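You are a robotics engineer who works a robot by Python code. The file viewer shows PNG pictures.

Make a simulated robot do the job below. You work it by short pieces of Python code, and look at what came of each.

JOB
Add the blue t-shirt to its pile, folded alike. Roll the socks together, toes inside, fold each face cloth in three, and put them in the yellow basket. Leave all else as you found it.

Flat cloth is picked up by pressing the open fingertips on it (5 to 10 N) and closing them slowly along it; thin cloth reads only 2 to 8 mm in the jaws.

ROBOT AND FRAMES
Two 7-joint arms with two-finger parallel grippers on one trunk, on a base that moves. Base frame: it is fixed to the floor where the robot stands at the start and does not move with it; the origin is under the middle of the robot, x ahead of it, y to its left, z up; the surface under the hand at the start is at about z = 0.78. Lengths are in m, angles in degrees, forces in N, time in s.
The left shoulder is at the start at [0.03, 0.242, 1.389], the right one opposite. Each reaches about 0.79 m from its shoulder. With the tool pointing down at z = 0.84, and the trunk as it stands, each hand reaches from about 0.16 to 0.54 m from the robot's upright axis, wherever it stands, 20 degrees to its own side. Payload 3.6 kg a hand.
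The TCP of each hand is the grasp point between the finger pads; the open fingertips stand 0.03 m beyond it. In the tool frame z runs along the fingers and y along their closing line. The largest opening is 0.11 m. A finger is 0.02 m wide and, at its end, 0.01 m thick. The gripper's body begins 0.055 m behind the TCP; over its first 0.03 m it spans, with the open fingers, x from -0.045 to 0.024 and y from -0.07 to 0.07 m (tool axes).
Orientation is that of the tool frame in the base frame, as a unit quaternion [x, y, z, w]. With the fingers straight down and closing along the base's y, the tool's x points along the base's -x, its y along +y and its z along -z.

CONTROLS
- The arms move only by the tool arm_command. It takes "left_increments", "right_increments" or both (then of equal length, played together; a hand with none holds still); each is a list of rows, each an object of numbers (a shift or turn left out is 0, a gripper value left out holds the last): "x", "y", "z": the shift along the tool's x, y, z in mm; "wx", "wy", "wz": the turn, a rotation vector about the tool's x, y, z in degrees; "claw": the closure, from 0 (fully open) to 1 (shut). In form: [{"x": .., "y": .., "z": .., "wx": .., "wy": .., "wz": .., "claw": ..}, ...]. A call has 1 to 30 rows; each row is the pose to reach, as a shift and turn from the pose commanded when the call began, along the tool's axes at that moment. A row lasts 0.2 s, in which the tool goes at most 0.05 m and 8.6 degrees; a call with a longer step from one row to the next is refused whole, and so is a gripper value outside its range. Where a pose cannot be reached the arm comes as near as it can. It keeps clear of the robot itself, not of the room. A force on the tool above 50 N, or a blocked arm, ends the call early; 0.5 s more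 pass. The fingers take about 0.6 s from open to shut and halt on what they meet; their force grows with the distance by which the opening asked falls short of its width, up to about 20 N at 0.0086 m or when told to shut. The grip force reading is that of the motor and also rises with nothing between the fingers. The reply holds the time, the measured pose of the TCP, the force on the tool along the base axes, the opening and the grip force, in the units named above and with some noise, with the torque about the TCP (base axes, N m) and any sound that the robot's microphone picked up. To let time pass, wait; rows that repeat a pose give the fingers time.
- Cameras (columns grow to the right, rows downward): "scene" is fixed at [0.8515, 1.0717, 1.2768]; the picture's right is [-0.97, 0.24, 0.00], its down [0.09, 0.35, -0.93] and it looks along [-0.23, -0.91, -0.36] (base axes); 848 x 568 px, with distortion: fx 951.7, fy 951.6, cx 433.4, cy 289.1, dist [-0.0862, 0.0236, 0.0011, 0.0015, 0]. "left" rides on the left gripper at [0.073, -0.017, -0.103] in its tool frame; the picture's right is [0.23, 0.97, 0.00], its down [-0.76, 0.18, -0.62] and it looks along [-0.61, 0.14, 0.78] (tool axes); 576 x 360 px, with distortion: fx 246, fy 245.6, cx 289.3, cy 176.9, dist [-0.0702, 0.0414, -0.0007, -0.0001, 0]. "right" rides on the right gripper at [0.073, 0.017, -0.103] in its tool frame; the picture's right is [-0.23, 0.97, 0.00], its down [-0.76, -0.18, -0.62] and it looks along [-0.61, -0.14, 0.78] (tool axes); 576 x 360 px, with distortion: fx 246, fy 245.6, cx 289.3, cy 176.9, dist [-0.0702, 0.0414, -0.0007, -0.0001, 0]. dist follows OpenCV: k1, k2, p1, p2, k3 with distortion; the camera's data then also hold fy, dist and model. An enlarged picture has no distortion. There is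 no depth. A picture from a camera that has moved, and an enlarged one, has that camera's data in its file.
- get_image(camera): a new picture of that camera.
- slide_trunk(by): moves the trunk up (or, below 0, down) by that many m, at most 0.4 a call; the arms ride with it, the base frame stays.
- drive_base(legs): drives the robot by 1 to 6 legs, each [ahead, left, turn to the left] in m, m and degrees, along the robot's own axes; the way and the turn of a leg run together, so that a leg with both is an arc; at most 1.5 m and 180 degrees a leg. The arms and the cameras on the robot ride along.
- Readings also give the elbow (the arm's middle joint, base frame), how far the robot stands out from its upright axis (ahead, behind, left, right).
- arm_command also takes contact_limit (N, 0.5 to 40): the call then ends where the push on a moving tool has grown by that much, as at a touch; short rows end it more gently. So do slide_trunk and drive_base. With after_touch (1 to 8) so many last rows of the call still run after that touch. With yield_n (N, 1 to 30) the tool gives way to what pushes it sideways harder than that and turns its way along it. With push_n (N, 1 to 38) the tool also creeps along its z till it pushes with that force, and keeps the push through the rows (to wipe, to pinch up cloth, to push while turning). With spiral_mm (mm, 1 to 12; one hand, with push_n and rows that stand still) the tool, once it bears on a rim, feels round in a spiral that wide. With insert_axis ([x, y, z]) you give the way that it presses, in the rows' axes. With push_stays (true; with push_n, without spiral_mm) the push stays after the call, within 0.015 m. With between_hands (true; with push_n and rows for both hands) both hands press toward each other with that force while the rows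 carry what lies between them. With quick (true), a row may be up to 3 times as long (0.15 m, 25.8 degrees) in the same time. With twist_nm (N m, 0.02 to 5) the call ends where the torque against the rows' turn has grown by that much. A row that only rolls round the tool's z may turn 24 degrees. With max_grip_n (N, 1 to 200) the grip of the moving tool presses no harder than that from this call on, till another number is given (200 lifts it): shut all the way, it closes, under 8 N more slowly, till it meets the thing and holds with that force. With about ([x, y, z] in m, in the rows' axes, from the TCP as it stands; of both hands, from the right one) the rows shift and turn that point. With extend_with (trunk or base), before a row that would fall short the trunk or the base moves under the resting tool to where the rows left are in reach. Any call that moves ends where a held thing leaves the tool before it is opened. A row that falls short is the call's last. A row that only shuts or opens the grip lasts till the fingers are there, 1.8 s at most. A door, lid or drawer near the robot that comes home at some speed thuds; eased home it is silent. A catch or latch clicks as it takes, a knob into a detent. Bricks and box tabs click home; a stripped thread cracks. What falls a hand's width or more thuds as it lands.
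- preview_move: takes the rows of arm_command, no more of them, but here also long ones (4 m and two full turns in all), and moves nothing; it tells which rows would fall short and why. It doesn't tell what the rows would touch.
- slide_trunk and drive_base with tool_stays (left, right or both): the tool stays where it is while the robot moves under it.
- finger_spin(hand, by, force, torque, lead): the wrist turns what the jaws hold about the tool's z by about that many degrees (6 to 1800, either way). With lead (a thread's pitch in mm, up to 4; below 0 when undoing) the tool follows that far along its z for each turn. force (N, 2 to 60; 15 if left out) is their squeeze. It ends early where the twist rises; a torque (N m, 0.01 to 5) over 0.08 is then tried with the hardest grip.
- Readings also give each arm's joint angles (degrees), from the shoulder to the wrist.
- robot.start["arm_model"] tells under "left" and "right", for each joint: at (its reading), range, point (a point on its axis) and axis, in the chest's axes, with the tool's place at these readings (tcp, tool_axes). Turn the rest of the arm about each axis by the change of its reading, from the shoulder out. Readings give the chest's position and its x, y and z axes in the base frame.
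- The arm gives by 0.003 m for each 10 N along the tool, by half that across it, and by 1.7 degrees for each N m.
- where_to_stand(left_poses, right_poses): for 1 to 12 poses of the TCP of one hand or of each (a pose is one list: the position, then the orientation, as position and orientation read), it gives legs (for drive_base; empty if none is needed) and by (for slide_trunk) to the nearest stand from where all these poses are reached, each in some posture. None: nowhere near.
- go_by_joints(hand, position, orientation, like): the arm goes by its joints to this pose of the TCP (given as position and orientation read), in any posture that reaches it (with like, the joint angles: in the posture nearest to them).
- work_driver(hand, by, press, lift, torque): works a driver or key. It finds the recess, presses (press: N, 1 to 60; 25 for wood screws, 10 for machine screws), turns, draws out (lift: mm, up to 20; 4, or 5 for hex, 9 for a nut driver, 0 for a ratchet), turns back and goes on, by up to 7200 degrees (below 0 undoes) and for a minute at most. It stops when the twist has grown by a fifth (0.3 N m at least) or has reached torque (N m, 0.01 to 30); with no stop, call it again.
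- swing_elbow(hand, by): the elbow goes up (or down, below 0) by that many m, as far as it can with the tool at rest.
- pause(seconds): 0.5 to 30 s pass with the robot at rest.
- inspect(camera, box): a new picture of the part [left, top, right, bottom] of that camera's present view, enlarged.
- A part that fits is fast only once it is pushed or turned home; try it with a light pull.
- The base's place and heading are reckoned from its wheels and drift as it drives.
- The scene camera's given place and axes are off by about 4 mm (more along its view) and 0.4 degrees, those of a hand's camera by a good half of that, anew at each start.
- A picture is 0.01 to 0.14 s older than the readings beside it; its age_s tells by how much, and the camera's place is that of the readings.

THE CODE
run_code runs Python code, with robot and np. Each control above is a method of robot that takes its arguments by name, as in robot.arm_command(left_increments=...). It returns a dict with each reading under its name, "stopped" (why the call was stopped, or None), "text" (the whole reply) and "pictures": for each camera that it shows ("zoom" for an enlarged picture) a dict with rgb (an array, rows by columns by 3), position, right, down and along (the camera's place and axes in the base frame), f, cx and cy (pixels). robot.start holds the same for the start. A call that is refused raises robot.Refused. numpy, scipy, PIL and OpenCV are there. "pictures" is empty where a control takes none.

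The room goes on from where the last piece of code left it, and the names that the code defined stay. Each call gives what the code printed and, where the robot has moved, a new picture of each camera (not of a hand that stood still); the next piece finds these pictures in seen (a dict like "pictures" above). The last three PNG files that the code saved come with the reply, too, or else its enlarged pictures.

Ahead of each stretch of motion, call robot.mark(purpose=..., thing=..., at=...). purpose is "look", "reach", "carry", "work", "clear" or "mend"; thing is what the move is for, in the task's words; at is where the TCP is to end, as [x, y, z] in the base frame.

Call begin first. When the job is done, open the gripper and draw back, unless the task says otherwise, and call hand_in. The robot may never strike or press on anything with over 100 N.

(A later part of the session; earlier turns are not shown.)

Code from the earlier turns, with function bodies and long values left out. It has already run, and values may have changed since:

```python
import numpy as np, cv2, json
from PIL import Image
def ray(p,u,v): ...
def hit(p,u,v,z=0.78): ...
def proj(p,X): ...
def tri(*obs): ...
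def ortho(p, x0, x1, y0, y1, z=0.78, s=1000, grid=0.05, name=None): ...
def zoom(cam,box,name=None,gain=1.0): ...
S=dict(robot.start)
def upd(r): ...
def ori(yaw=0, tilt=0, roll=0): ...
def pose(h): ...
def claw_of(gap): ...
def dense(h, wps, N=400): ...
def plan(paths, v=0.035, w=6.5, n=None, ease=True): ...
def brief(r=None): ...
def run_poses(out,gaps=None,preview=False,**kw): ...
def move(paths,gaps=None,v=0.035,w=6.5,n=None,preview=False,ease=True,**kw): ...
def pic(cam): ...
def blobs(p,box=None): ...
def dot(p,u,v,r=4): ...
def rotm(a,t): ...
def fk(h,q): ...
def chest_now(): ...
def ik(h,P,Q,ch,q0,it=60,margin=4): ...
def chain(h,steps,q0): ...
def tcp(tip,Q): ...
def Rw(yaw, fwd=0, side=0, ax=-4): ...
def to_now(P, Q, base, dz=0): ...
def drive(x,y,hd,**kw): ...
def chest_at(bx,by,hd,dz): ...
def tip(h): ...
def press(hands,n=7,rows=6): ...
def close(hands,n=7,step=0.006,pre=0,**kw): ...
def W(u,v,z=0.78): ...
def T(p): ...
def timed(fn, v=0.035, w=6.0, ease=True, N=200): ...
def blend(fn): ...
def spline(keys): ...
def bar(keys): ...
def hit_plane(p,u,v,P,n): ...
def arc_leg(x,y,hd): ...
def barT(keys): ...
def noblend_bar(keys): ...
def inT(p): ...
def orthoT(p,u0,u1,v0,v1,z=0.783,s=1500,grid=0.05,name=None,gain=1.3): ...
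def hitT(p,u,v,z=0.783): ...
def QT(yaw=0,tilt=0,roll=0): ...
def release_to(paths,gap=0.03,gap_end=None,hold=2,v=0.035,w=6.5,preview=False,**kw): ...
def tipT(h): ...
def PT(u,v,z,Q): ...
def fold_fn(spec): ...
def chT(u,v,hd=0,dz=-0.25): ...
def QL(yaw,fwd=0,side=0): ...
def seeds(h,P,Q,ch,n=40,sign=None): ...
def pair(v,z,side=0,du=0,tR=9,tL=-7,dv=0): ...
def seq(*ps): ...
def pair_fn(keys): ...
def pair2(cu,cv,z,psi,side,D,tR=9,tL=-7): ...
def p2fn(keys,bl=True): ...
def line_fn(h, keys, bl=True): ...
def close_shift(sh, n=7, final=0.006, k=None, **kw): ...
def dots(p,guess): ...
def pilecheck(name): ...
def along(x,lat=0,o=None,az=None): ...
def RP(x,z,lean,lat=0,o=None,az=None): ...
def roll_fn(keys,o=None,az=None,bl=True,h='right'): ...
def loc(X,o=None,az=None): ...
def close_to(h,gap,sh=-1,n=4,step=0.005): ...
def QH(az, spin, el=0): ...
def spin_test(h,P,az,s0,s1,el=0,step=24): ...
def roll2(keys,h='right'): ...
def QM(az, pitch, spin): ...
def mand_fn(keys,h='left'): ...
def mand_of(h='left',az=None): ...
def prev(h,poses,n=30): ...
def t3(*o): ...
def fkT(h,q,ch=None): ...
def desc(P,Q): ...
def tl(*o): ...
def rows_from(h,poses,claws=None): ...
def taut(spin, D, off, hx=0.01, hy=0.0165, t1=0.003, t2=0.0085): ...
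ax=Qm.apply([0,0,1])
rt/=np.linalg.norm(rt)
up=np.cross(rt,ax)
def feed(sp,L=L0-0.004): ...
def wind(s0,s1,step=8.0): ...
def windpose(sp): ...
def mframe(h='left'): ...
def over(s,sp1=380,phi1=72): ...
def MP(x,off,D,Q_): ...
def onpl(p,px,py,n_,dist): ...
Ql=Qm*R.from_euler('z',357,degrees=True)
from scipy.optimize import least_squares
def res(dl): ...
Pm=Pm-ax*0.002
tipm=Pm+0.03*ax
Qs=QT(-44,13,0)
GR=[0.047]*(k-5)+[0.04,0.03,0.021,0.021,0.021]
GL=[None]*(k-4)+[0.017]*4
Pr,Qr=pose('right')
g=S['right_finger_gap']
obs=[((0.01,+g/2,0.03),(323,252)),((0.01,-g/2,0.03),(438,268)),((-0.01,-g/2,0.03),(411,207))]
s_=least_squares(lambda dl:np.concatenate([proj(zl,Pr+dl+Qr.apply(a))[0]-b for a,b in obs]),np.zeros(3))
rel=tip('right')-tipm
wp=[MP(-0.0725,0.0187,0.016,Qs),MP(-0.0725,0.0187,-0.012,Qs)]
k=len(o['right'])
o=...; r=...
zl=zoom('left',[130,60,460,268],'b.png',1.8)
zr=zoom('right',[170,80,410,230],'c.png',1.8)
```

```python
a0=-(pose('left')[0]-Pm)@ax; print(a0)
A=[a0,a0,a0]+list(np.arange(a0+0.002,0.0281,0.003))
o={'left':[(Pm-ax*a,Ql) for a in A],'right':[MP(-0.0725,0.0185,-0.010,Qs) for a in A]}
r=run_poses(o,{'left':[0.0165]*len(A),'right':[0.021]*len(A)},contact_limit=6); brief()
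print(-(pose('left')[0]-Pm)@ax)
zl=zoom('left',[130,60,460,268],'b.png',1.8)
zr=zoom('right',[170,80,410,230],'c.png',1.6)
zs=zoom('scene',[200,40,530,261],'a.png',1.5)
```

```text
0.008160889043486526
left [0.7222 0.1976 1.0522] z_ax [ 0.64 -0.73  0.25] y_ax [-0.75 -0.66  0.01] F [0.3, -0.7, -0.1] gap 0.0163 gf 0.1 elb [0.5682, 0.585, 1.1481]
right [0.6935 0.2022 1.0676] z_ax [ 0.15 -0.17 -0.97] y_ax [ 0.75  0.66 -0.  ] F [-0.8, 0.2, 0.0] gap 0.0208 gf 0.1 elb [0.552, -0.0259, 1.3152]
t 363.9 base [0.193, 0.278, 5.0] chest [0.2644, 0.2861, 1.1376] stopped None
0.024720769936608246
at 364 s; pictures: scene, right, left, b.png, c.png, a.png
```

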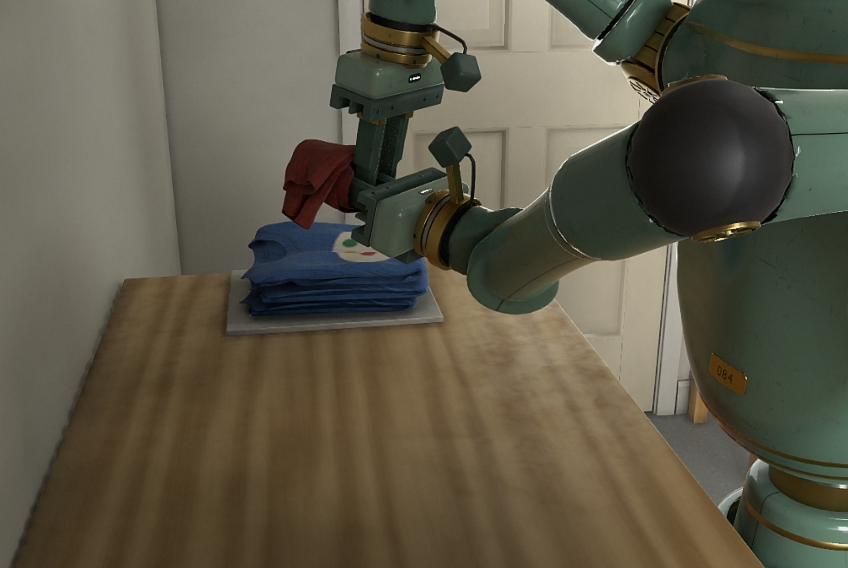

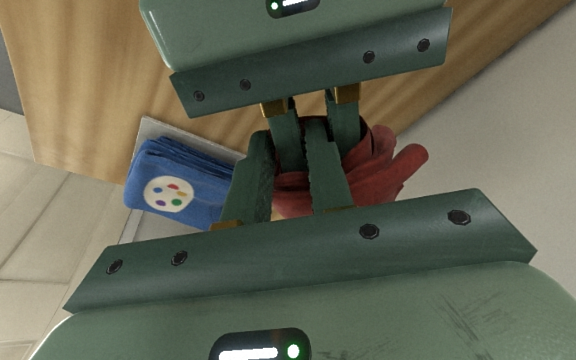

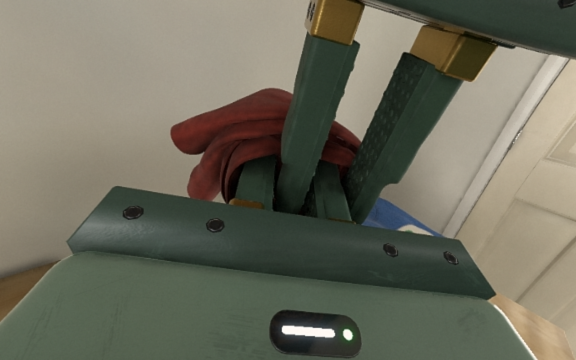

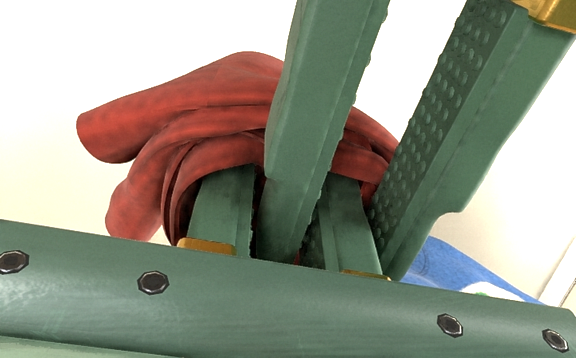

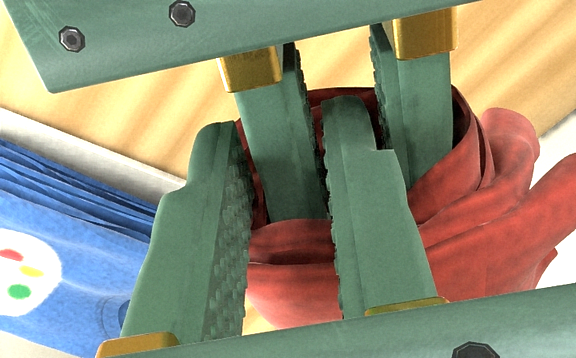

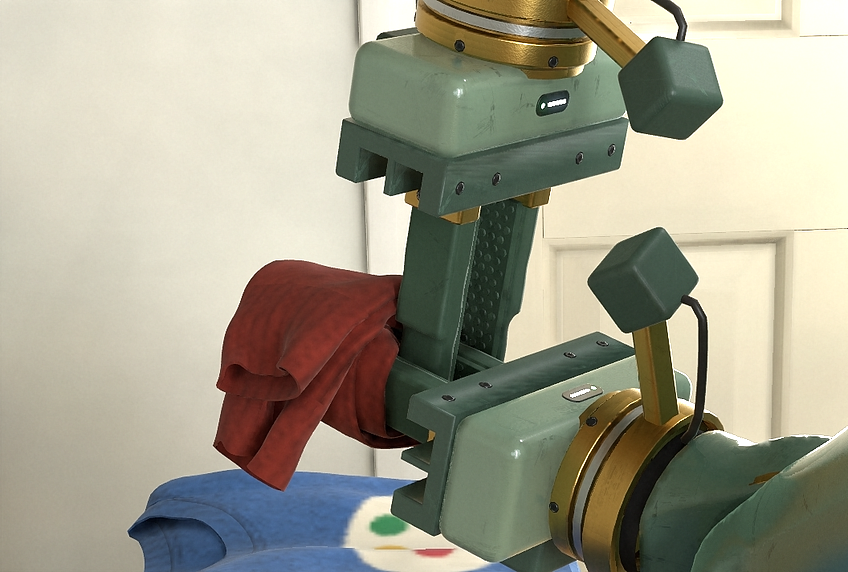

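```python
a0=-(pose('left')[0]-Pm)@ax
A=list(np.arange(a0+0.002,0.0431,0.003))
o={'left':[(Pm-ax*a,Ql) for a in A],'right':[MP(-0.0725,0.0185,-0.012,Qs) for a in A]}
r=run_poses(o,contact_limit=6); brief()
print(-(pose('left')[0]-Pm)@ax)
zl=zoom('left',[130,60,460,268],'b.png',1.8)
zr=zoom('right',[170,80,440,248],'c.png',1.6)
zs=zoom('scene',[200,40,530,261],'a.png',1.5)
```

```text
left [0.7118 0.2101 1.0484] z_ax [ 0.64 -0.73  0.25] y_ax [-0.75 -0.66  0.01] F [2.5, -2.3, -1.6] gap 0.0165 gf 0.1 elb [0.565, 0.598, 1.145]
right [0.6942 0.2012 1.0664] z_ax [ 0.15 -0.17 -0.97] y_ax [0.75 0.66 0.  ] F [-3.0, 1.6, 1.1] gap 0.0206 gf 0.1 elb [0.5522, -0.0269, 1.314]
t 366.0 base [0.193, 0.278, 5.0] chest [0.2645, 0.286, 1.1376] stopped None
0.04140547675736619
at 366 s; pictures: scene, left, b.png, c.png, a.png
```

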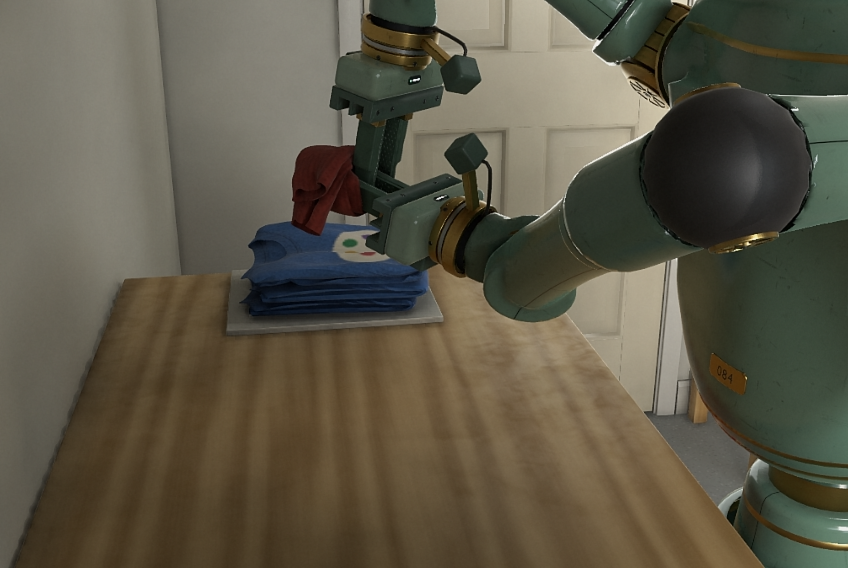

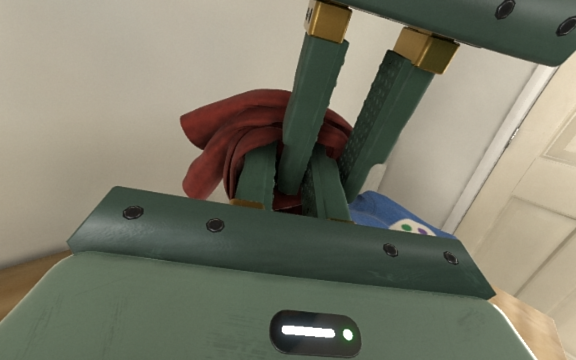

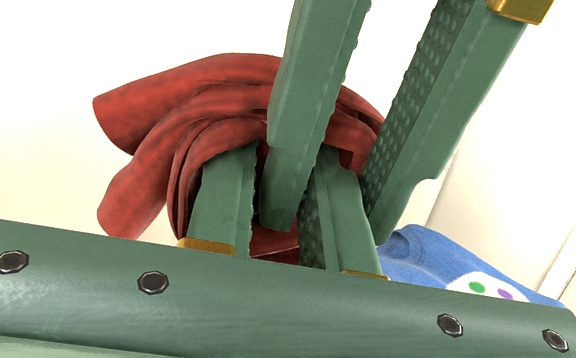

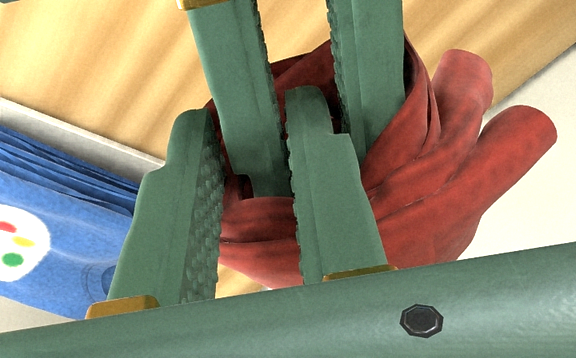

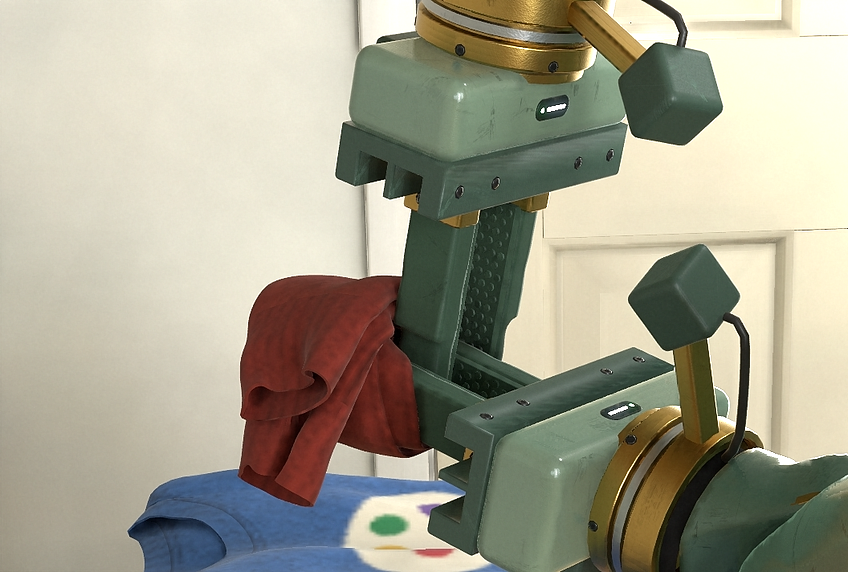

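```python
tip_old=tipm.copy(); tipm=tip_old-ax*0.0422; Pcur=Pm-ax*0.0422
for nm,px,py,of in [('outer cuff far',242,400,-0.04),('outer cuff near',328,378,-0.05),('inner cuff far',240,475,-0.03),('inner cuff near',315,503,-0.04),('top far',262,283,-0.012),('top near',398,278,0),('left side near bottom',420,450,-0.02),('left near mid',415,385,-0.024)]:
    print(nm,onpl(zs,px,py,rt,of))
im=np.clip(zs['rgb']*1.5,0,255).astype(np.uint8).copy()
for x in (0,0.01,0.02,0.03):
  for of in (-0.02,):
    for D in (-0.03,-0.01,0.01,0.03):
        c_=proj(zs,tipm+ax*x+rt*of+up*D)[0]; cv2.circle(im,(int(c_[0]),int(c_[1])),3,(255,255,0) if x==0 else (0,255,255),-1)
Image.fromarray(im).save('a.png')
```

```text
outer cuff far [ 0.01  -0.04  -0.016]
outer cuff near [-0.034 -0.05   0.014]
inner cuff far [ 0.014 -0.03  -0.052]
inner cuff near [-0.03 -0.04 -0.04]
top far [ 0.032 -0.012  0.016]
top near [-0.02   0.     0.036]
left side near bottom [-0.058 -0.02  -0.012]
left near mid [-0.053 -0.024  0.013]
at 366 s; pictures: a.png
```

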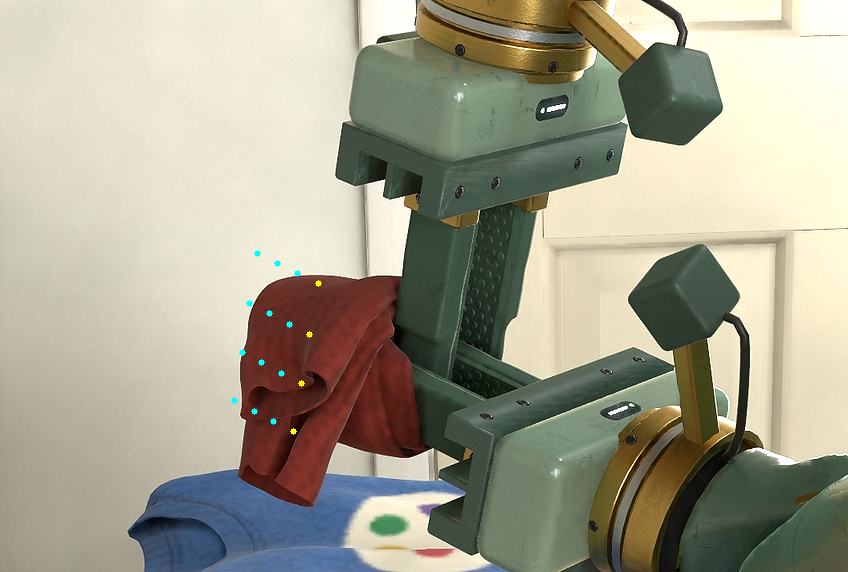

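```python
Pm=Pcur.copy(); tipm=Pm+0.03*ax
rel=tip('right')-tipm; print(np.round([rel@ax,rel@rt,rel@up],4))
Qv=QT(-44,4,0)
wp=[MP(-0.034,0.0185,0.0,Qs),MP(-0.038,0.0185,0.035,Qs),MP(-0.028,0.008,0.055,QT(-44,9,0)),MP(-0.004,-0.012,0.05,Qv)]
o=plan({'right':wp},v=0.016); k=len(o['right']); o['left']=[(Pm,Ql)]*k
Ds=[((p+0.03*q.apply([0,0,1]))-tipm)@up for p,q in o['right']]; i0=next(i for i,D in enumerate(Ds) if D>0.024)
GL=[None]*(i0+1)+[0.0]*(k-i0-1); GR=[None]*(i0+1)+list(np.linspace(0.035,0.09,k-i0-1))
o['right']+=[o['right'][-1]]; o['left']+=[o['left'][-1]]; GL+=[0.0]; GR+=[0.09]
r=run_poses(o,{'left':GL,'right':GR},preview=True)
if 'every row' in r['text']:
    robot.mark(purpose='reach',thing='socks',at=list(wp[-1][0]))
    run_poses(o,{'left':GL,'right':GR}); brief()
    zl=zoom('left',[130,60,460,268],'b.png',1.8)
    zr=zoom('right',[170,30,440,198],'c.png',1.6)
    zs=zoom('scene',[200,40,530,261],'a.png',1.5)
```

```text
[-0.0304  0.0185 -0.0113]
10 rows; every row is in reach
left [0.7105 0.2106 1.0476] z_ax [ 0.64 -0.72  0.26] y_ax [-0.74 -0.67  0.  ] F [-0.5, -0.3, -0.2] gap 0.0039 gf 20.1 elb [0.565, 0.5979, 1.1422]
right [0.7276 0.2098 1.1323] z_ax [ 0.04 -0.05 -1.  ] y_ax [ 0.75  0.66 -0.  ] F [-0.5, -0.6, -0.4] gap 0.0901 gf 0.1 elb [0.551, -0.016, 1.3189]
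t 368.7 base [0.193, 0.278, 5.0] chest [0.2645, 0.2859, 1.1376] stopped None
at 369 s; pictures: scene, right, left, b.png, c.png, a.png
```

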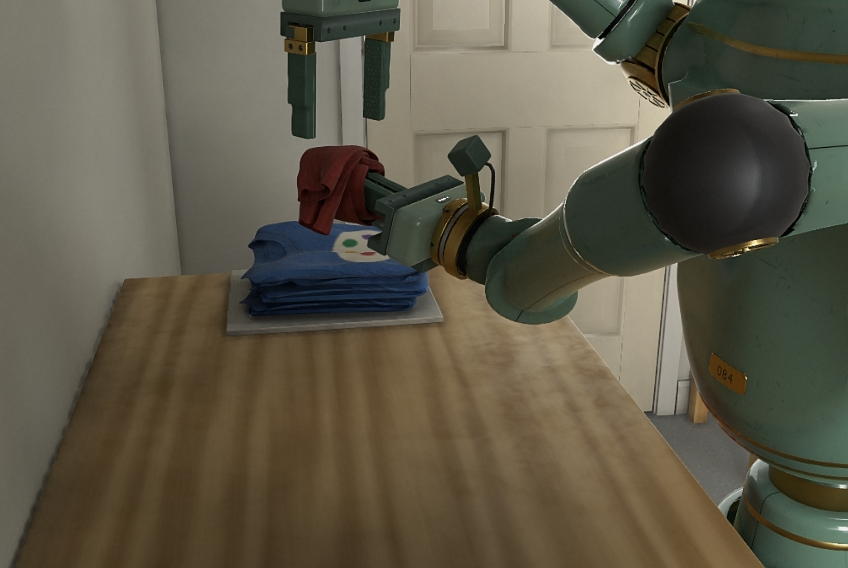

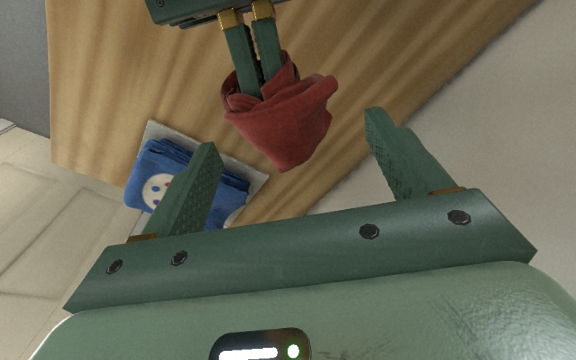

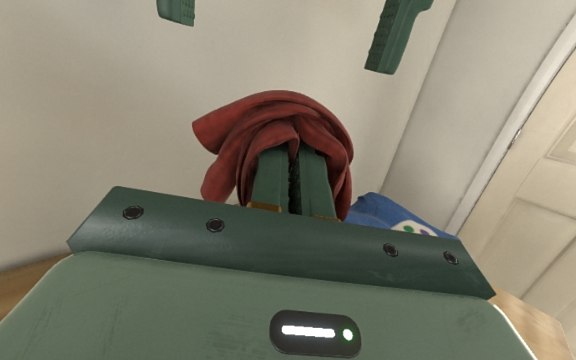

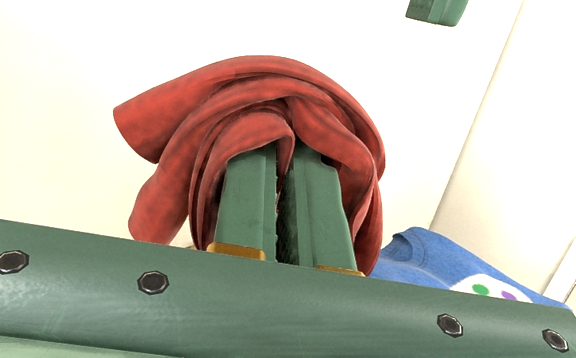

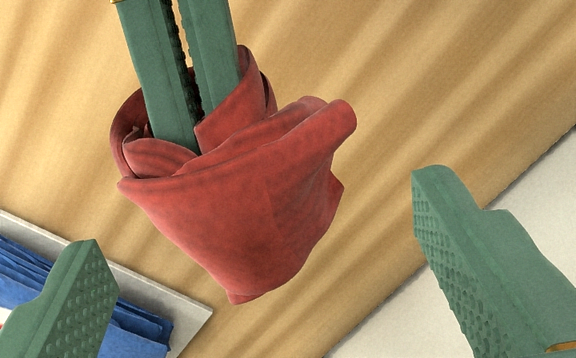

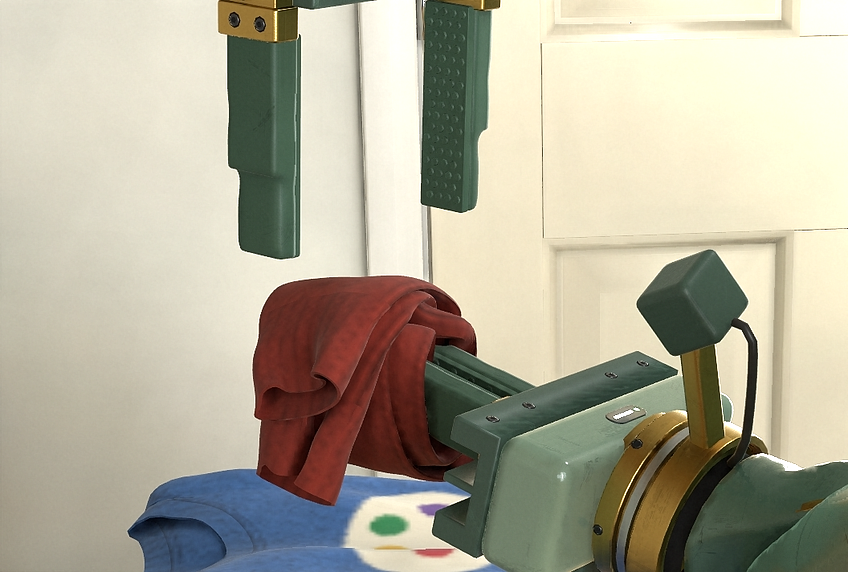

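```python
def t4(*o):
    X,e=tri(*o); X=X-tipm; print(np.round([X@ax,X@rt,X@up],3),round(e[0],4))
t4((zs,335,385),(zr,352,112)); t4((zs,335,385),(zl,116,110)); t4((zl,116,110),(zr,352,112))
t4((zs,332,503),(zr,315,98)); t4((zs,332,503),(zl,133,235))
t4((zs,256,415),(zr,343,187)); t4((zs,258,472),(zr,343,187))
for nm,px,py,D in [('far tip',235,302,0.01),('far left',300,265,0.0),('right corner',118,183,0.015),('outer near edge top',230,162,0.032),('toe edge',197,125,0.01),('heel',112,125,-0.015),('inner wrap L near',245,48,-0.005)]:
    print(nm,onpl(zr,px,py,up,D))
```

```text
[-0.029 -0.046  0.01 ] 0.0046
[-0.035 -0.048  0.014] 0.0024
[-0.025 -0.049  0.011] 0.0009
[-0.031 -0.037 -0.04 ] 0.0042
[-0.036 -0.042 -0.032] 0.0045
[ 0.004 -0.043 -0.018] 0.0027
[ 0.006 -0.042 -0.04 ] 0.0075
far tip [0.036 0.007 0.01 ]
far left [ 0.029 -0.021 -0.   ]
right corner [-0.021  0.035  0.015]
outer near edge top [-0.022 -0.008  0.032]
toe edge [-0.033  0.003  0.01 ]
heel [-0.037  0.04  -0.015]
inner wrap L near [-0.052 -0.017 -0.005]
at 369 s; pictures: none, as the robot has not moved
```

```python
def RG(x,faceL,faceR,D,Q_=None): return MP(x,(faceL+faceR)/2,D,Q_ or Qv),faceR-faceL
keys=[(-0.006,-0.057,0.040,0.04),(-0.009,-0.057,0.041,0.025),(-0.012,-0.057,0.041,0.008),(-0.0135,-0.052,0.041,-0.006),(-0.0145,-0.042,0.041,-0.012),(-0.0145,-0.033,0.041,-0.012),(-0.0145,-0.026,0.041,-0.012),(-0.0145,-0.022,0.041,-0.012),(-0.0145,-0.022,0.041,-0.012),(-0.0145,-0.022,0.041,-0.012),(-0.0145,-0.022,0.041,-0.012)]
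K=[RG(*k_) for k_ in keys]
robot.mark(purpose='work',thing='socks',at=list(K[-1][0][0]))
r=run_poses({'right':[a for a,b in K]},{'right':[b for a,b in K]}); brief()
print('lateral on right',np.array(S['right_force'])@rt,'on left',np.array(S['left_force'])@rt)
zl=zoom('left',[130,60,460,268],'b.png',1.8)
zs=zoom('scene',[200,60,530,281],'a.png',1.5)
```

```text
left [0.71   0.2103 1.0477] z_ax [ 0.64 -0.72  0.26] y_ax [-0.75 -0.67 -0.  ] F [-2.1, -1.5, 0.0] gap 0.0039 gf 19.7 elb [0.566, 0.5979, 1.1422]
right [0.7141 0.1923 1.0709] z_ax [ 0.05 -0.05 -1.  ] y_ax [0.75 0.66 0.  ] F [1.3, 1.1, -0.3] gap 0.0638 gf 1.0 elb [0.5581, -0.045, 1.2959]
t 371.2 base [0.193, 0.278, 5.0] chest [0.2644, 0.2859, 1.1376] stopped None
lateral on right -1.7024630571435049 on left 2.566310528041459
at 371 s; pictures: scene, right, b.png, a.png
```

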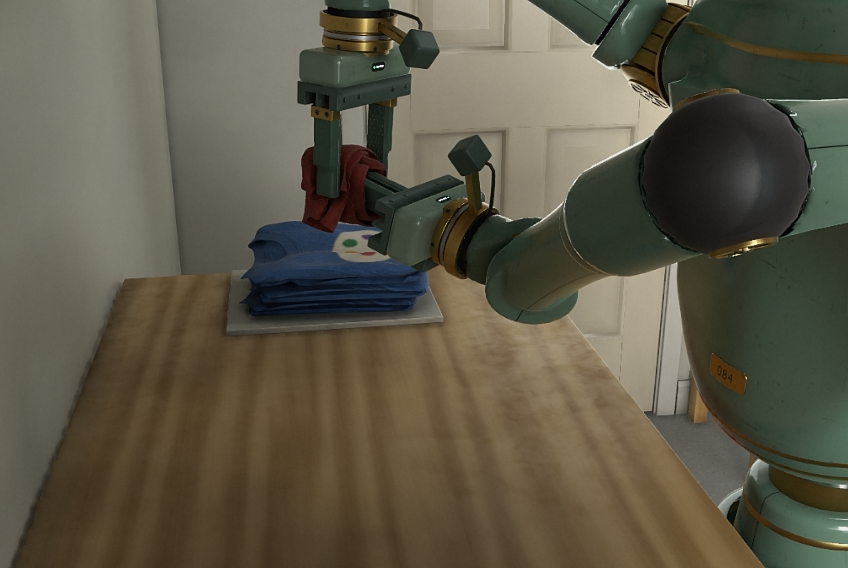

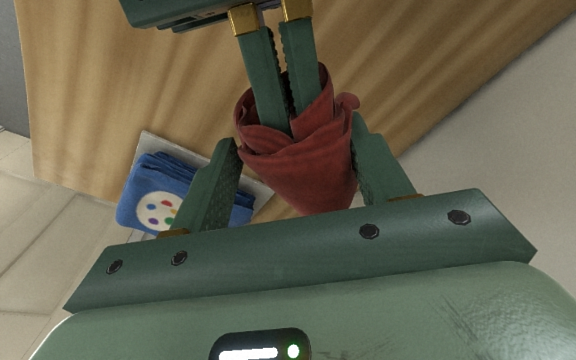

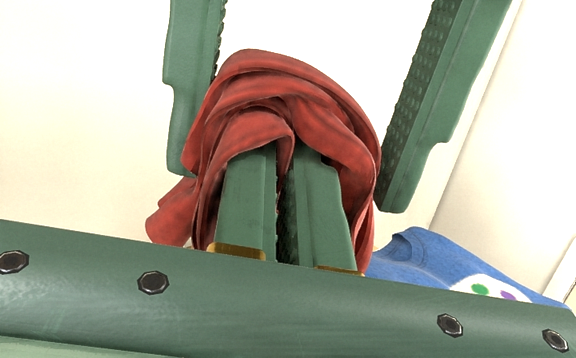

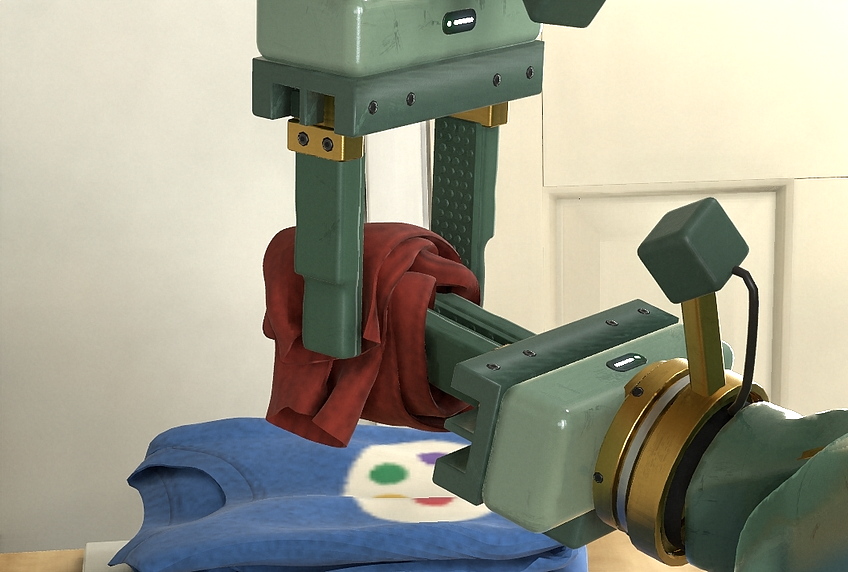

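```python
K=[RG(-0.0145-0.004*a,-0.0218,0.041,-0.012-0.034*a)[0] for a in np.linspace(0,1,9)[1:]]
r=run_poses({'right':K},contact_limit=8); brief()
print('right F in ax,rt,up',np.array(S['right_force'])@np.array([ax,rt,up]).T)
zl=zoom('left',[130,60,460,268],'b.png',1.8)
zs=zoom('scene',[200,80,530,301],'a.png',1.5)
```

```text
left [0.7103 0.2107 1.0474] z_ax [ 0.64 -0.72  0.26] y_ax [-0.75 -0.66  0.  ] F [-1.8, -0.7, -0.2] gap 0.0039 gf 20.2 elb [0.565, 0.598, 1.142]
right [0.7175 0.1888 1.0371] z_ax [ 0.05 -0.06 -1.  ] y_ax [0.75 0.66 0.  ] F [0.9, 0.4, 1.3] gap 0.0634 gf 0.1 elb [0.5671, -0.0492, 1.2799]
t 373.3 base [0.193, 0.278, 5.0] chest [0.2644, 0.286, 1.1376] stopped None
right F in ax,rt,up [ 0.6184 -0.9386  1.1818]
at 373 s; pictures: scene, right, b.png, a.png
```

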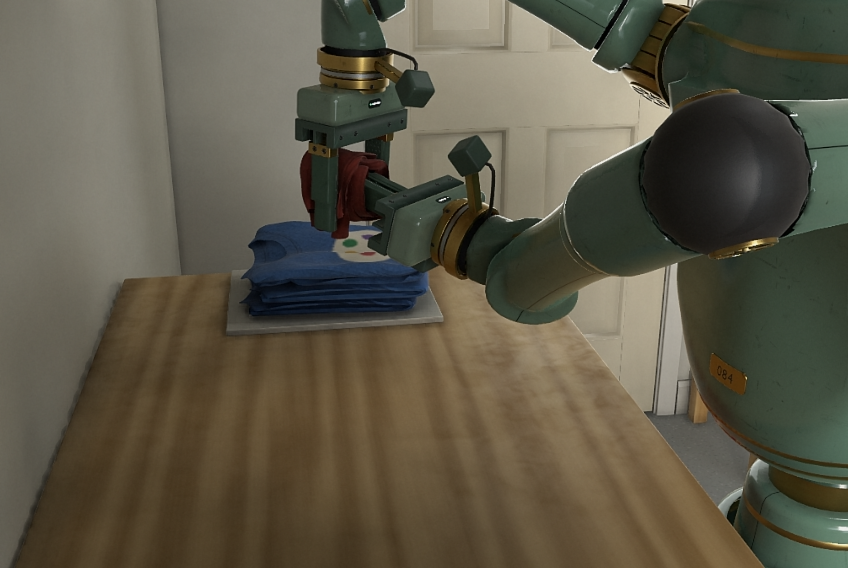

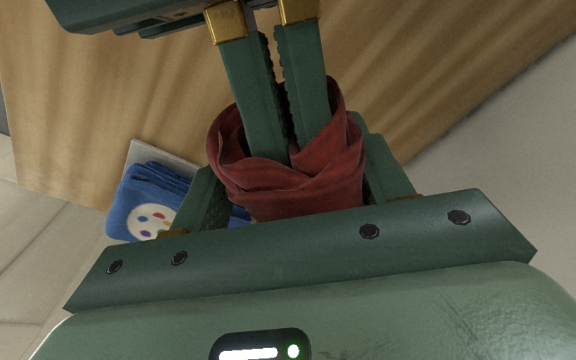

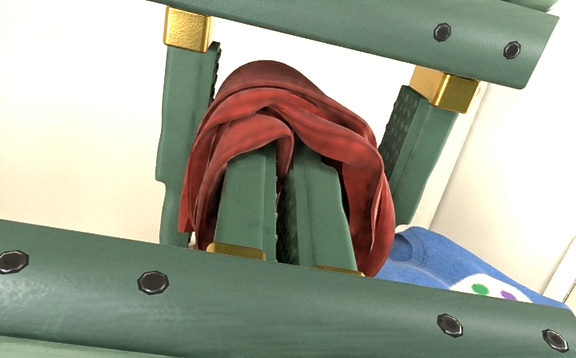

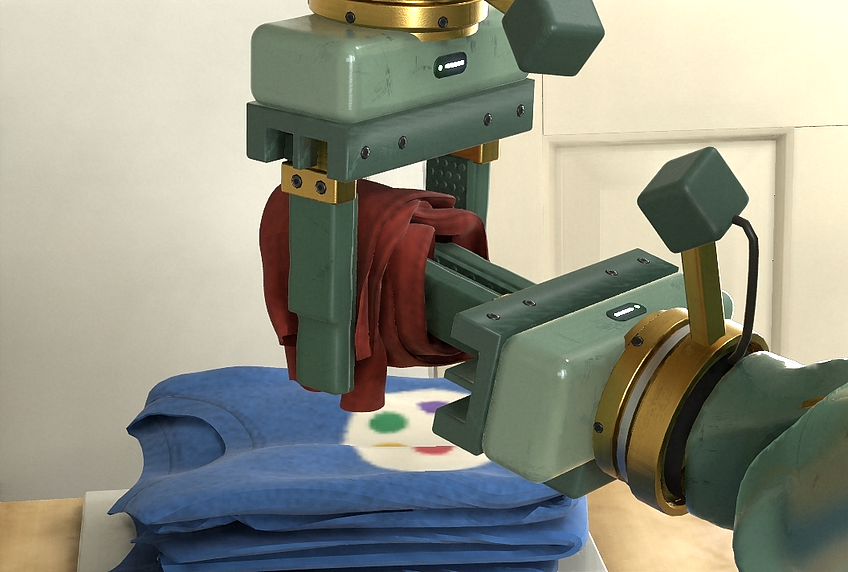

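```python
keys=[(-0.0185+0.024*a,-0.0215,0.041,-0.046) for a in (0.1,0.3,0.5,0.7,0.87,1.0)]+[(0.0062,-0.022,0.036,-0.042),(0.0068,-0.021,0.028,-0.037),(0.007,-0.018,0.020,-0.034),(0.007,-0.013,0.013,-0.034),(0.007,-0.008,0.007,-0.034)]
K=[RG(*k_) for k_ in keys]; PP=[a for a,b in K]; GG=[b for a,b in K]
PP+=[PP[-1]]*3; GG+=[0.0]*3
# clearance of the rear edge of the right fingers to the left fingertips
P_,Q_=PP[-1]; tp=P_+0.03*Q_.apply([0,0,1])
for h_ in (0.024,0.044):
    X=tp-Q_.apply([0,0,h_])+Q_.apply([0.01,0,0])-tipm; print(np.round([X@ax,X@up],4))
robot.mark(purpose='reach',thing='socks',at=list(P_))
r=run_poses({'right':PP},{'right':GG}); brief()
zl=zoom('left',[130,60,460,268],'b.png',1.8)
zs=zoom('scene',[200,80,530,301],'a.png',1.5)
```

```text
[ 0.0016 -0.0086]
[0.0053 0.0111]
left [0.7079 0.2109 1.048 ] z_ax [ 0.64 -0.72  0.26] y_ax [-0.75 -0.66 -0.  ] F [-8.9, 1.3, 1.5] gap 0.0039 gf 20.1 elb [0.5649, 0.5989, 1.1419]
right [0.7419 0.1773 1.053 ] z_ax [ 0.04 -0.05 -1.  ] y_ax [ 0.75  0.66 -0.  ] F [7.8, -2.2, -1.9] gap 0.0165 gf 19.4 elb [0.5671, -0.0479, 1.2788]
t 376.9 base [0.193, 0.278, 5.0] chest [0.2645, 0.2858, 1.1376] stopped None
at 377 s; pictures: scene, right, b.png, a.png
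```

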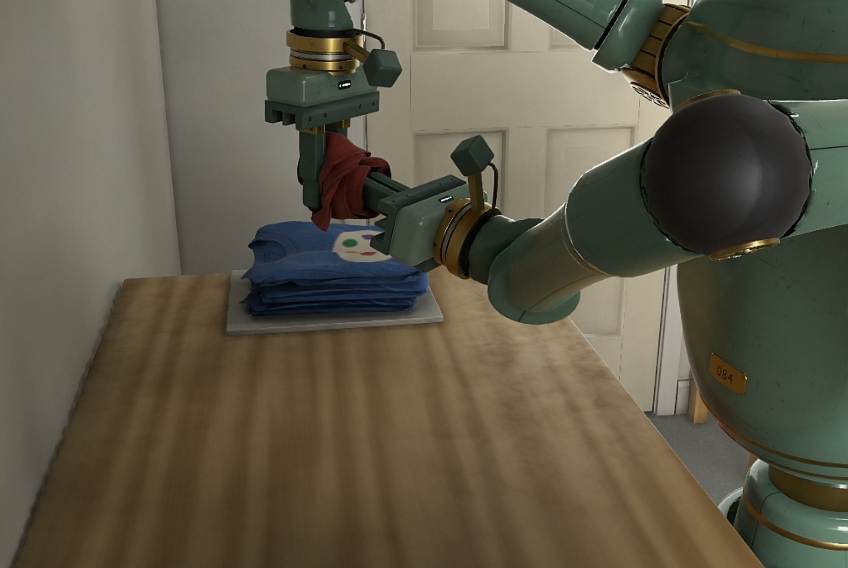

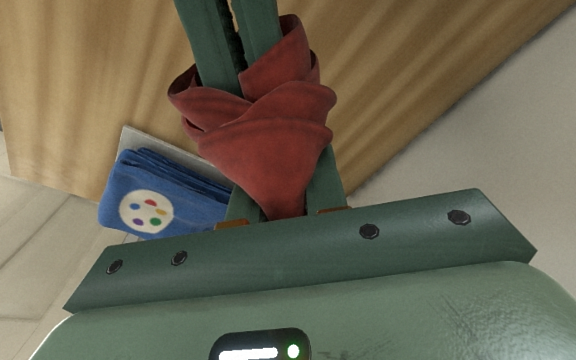

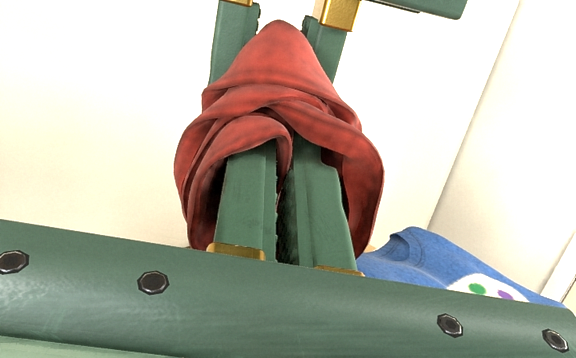

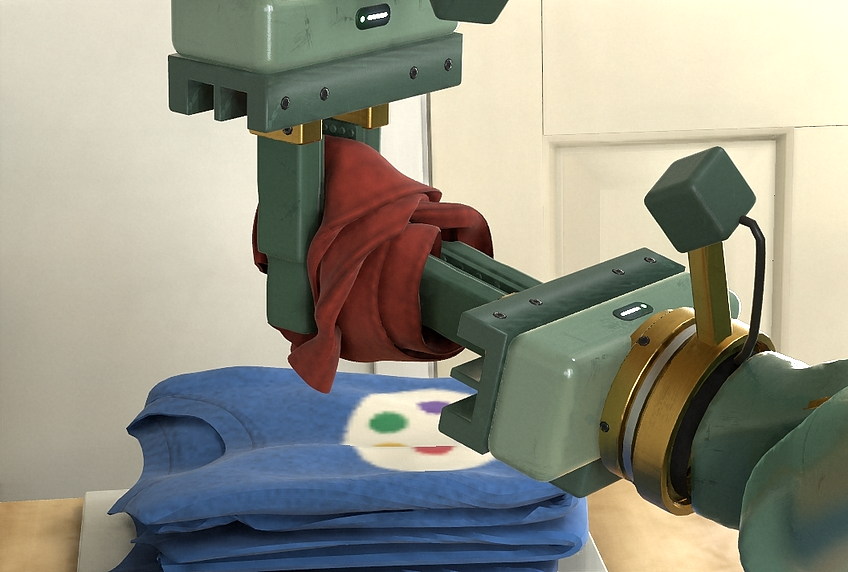

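```python
A=[0.002,0.003,0.003,0.003,0.006,0.010,0.015,0.021,0.028,0.036,0.046,0.058,0.070,0.080,0.085]
GL=[0.012]*len(A)
o={'left':[(Pm-ax*a,Ql) for a in A]}
r=run_poses(o,{'left':GL},preview=True)
if 'every row' in r['text']:
    robot.mark(purpose='clear',thing='socks',at=list(o['left'][-1][0]))
    r=run_poses(o,{'left':GL}); brief()
    zl=zoom('left',[190,20,400,152],'b.png',1.8)
    zr=zoom('right',[150,40,420,208],'c.png',1.6)
    zs=zoom('scene',[200,80,530,301],'a.png',1.5)
```

```text
15 rows; every row is in reach
left [0.6579 0.2712 1.0276] z_ax [ 0.64 -0.73  0.25] y_ax [-0.75 -0.66  0.  ] F [-0.3, -0.4, -0.2] gap 0.0118 gf 0.0 elb [0.5479, 0.654, 1.1362]
right [0.7398 0.1785 1.0539] z_ax [ 0.04 -0.05 -1.  ] y_ax [ 0.75  0.66 -0.  ] F [-0.1, -0.4, -0.2] gap 0.0117 gf 14.7 elb [0.5671, -0.0479, 1.2788]
t 380.2 base [0.193, 0.278, 5.0] chest [0.2647, 0.2859, 1.1369] stopped None
at 380 s; pictures: scene, right, left, b.png, c.png, a.png
```

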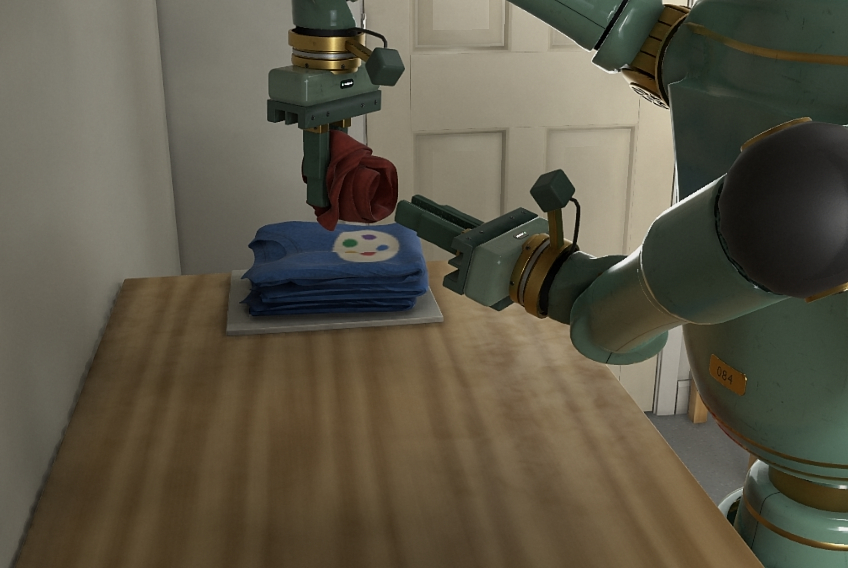

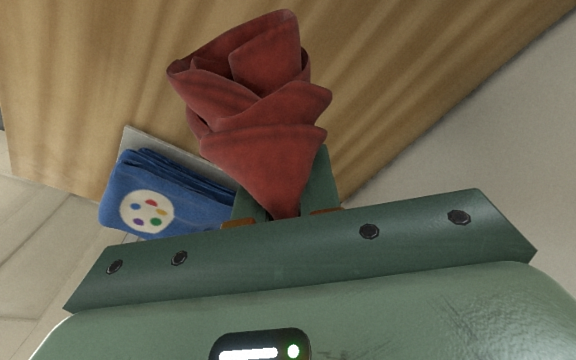

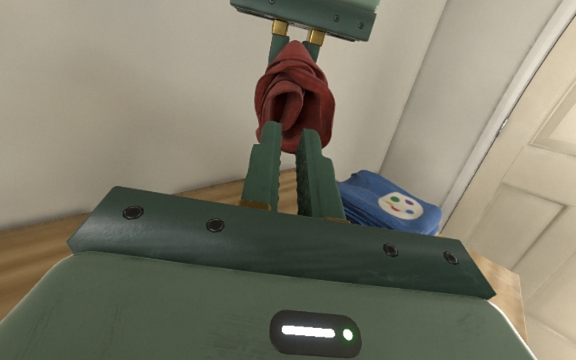

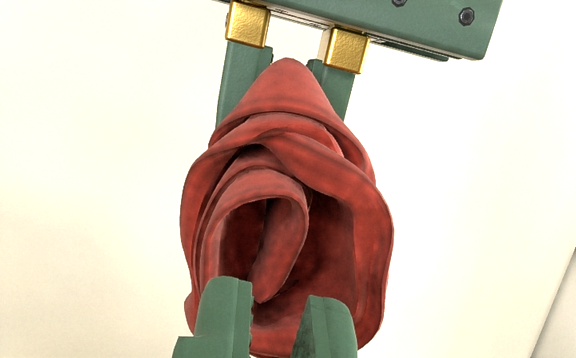

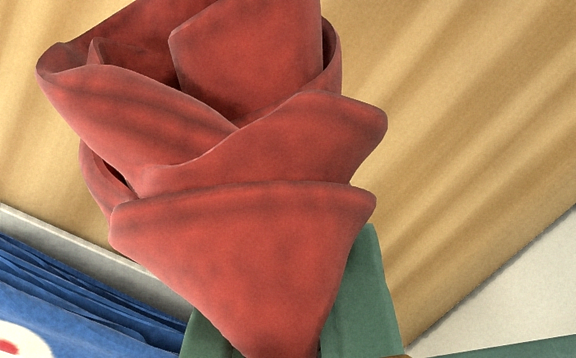

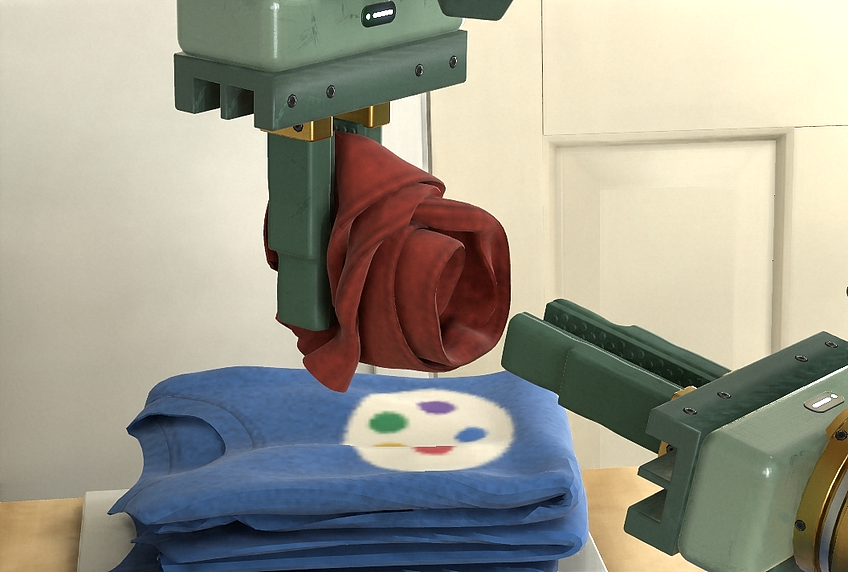

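```python
kL=mand_of('left'); print(np.round(kL,3))
f=blend(mand_fn([kL,[0.57,0.42,1.05,-40,-20,-60],[0.52,0.58,1.09,-10,-60,-120],[0.50,0.74,1.12,60,-76,-160]]))
o=timed(f,v=0.035,w=7.5)
r=run_poses(o,{'left':0.04},preview=True)
if 'every row' in r['text']:
    robot.mark(purpose='reach',thing='face cloths',at=list(o['left'][-1][0]))
    run_poses(o,{'left':0.04}); brief(); print(S['left_joint angles'])
    pl=pic('left'); Image.fromarray(np.clip(pl['rgb']*1.3,0,255).astype(np.uint8)).resize((1152,720),Image.LANCZOS).save('a.png')
```

```text
[  0.656   0.302   1.035 -43.985  14.186  -0.03 ]
39 rows; left hand would fall short: row 6, 7, 8, 9, 10, 11, 12, 13, 14, 15, 16, 17, 18, 19, 20, 21, 22, 23, 24, 25, 26, 27, 28 (row 6: joint 4 at its end (1 is at the shoulder); short by 0.033 m and 14.0 degrees; another posture of the arm reaches the last pose; with extend_with the robot looks for a place from which the rows are in reach)
at 380 s; pictures: scene
```

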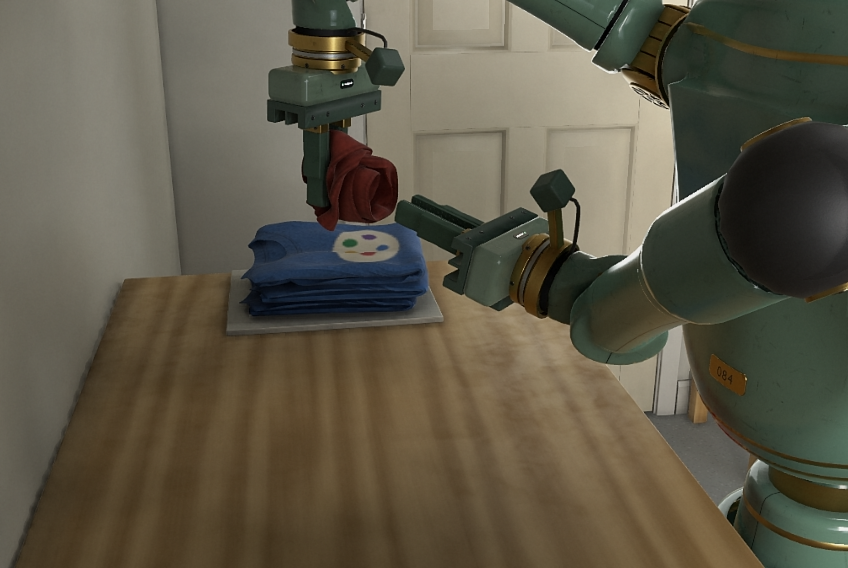

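```python
f=blend(mand_fn([kL,[0.645,0.40,1.0,-42,-25,-55],[0.63,0.58,1.02,-15,-62,-115],[0.60,0.78,1.07,60,-74,-160]]))
o=timed(f,v=0.035,w=7.5)
r=run_poses(o,{'left':0.04},preview=True)
if 'every row' in r['text']:
    robot.mark(purpose='reach',thing='face cloths',at=list(o['left'][-1][0]))
    run_poses(o,{'left':0.04}); brief(); print(S['left_joint angles'])
    pl=pic('left'); Image.fromarray(np.clip(pl['rgb']*1.3,0,255).astype(np.uint8)).resize((1152,720),Image.LANCZOS).save('a.png')
```

```text
40 rows; every row is in reach
left [0.6535 0.7242 1.0994] z_ax [ 0.15  0.23 -0.96] y_ax [-0.59  0.8   0.1 ] F [-0.3, -0.4, 0.2] gap 0.0389 gf 0.0 elb [0.3649, 0.8031, 1.2428]
right [0.7397 0.1786 1.0539] z_ax [ 0.04 -0.05 -1.  ] y_ax [ 0.75  0.66 -0.  ] F [-0.8, -0.2, -0.2] gap 0.0117 gf 14.4 elb [0.5671, -0.048, 1.2789]
t 389.7 base [0.193, 0.278, 5.0] chest [0.2643, 0.286, 1.1376] stopped None
[146.1, 61.8, -120.4, 102.4, 134.4, -116.5, 103.9]
at 390 s; pictures: scene, left, a.png
```

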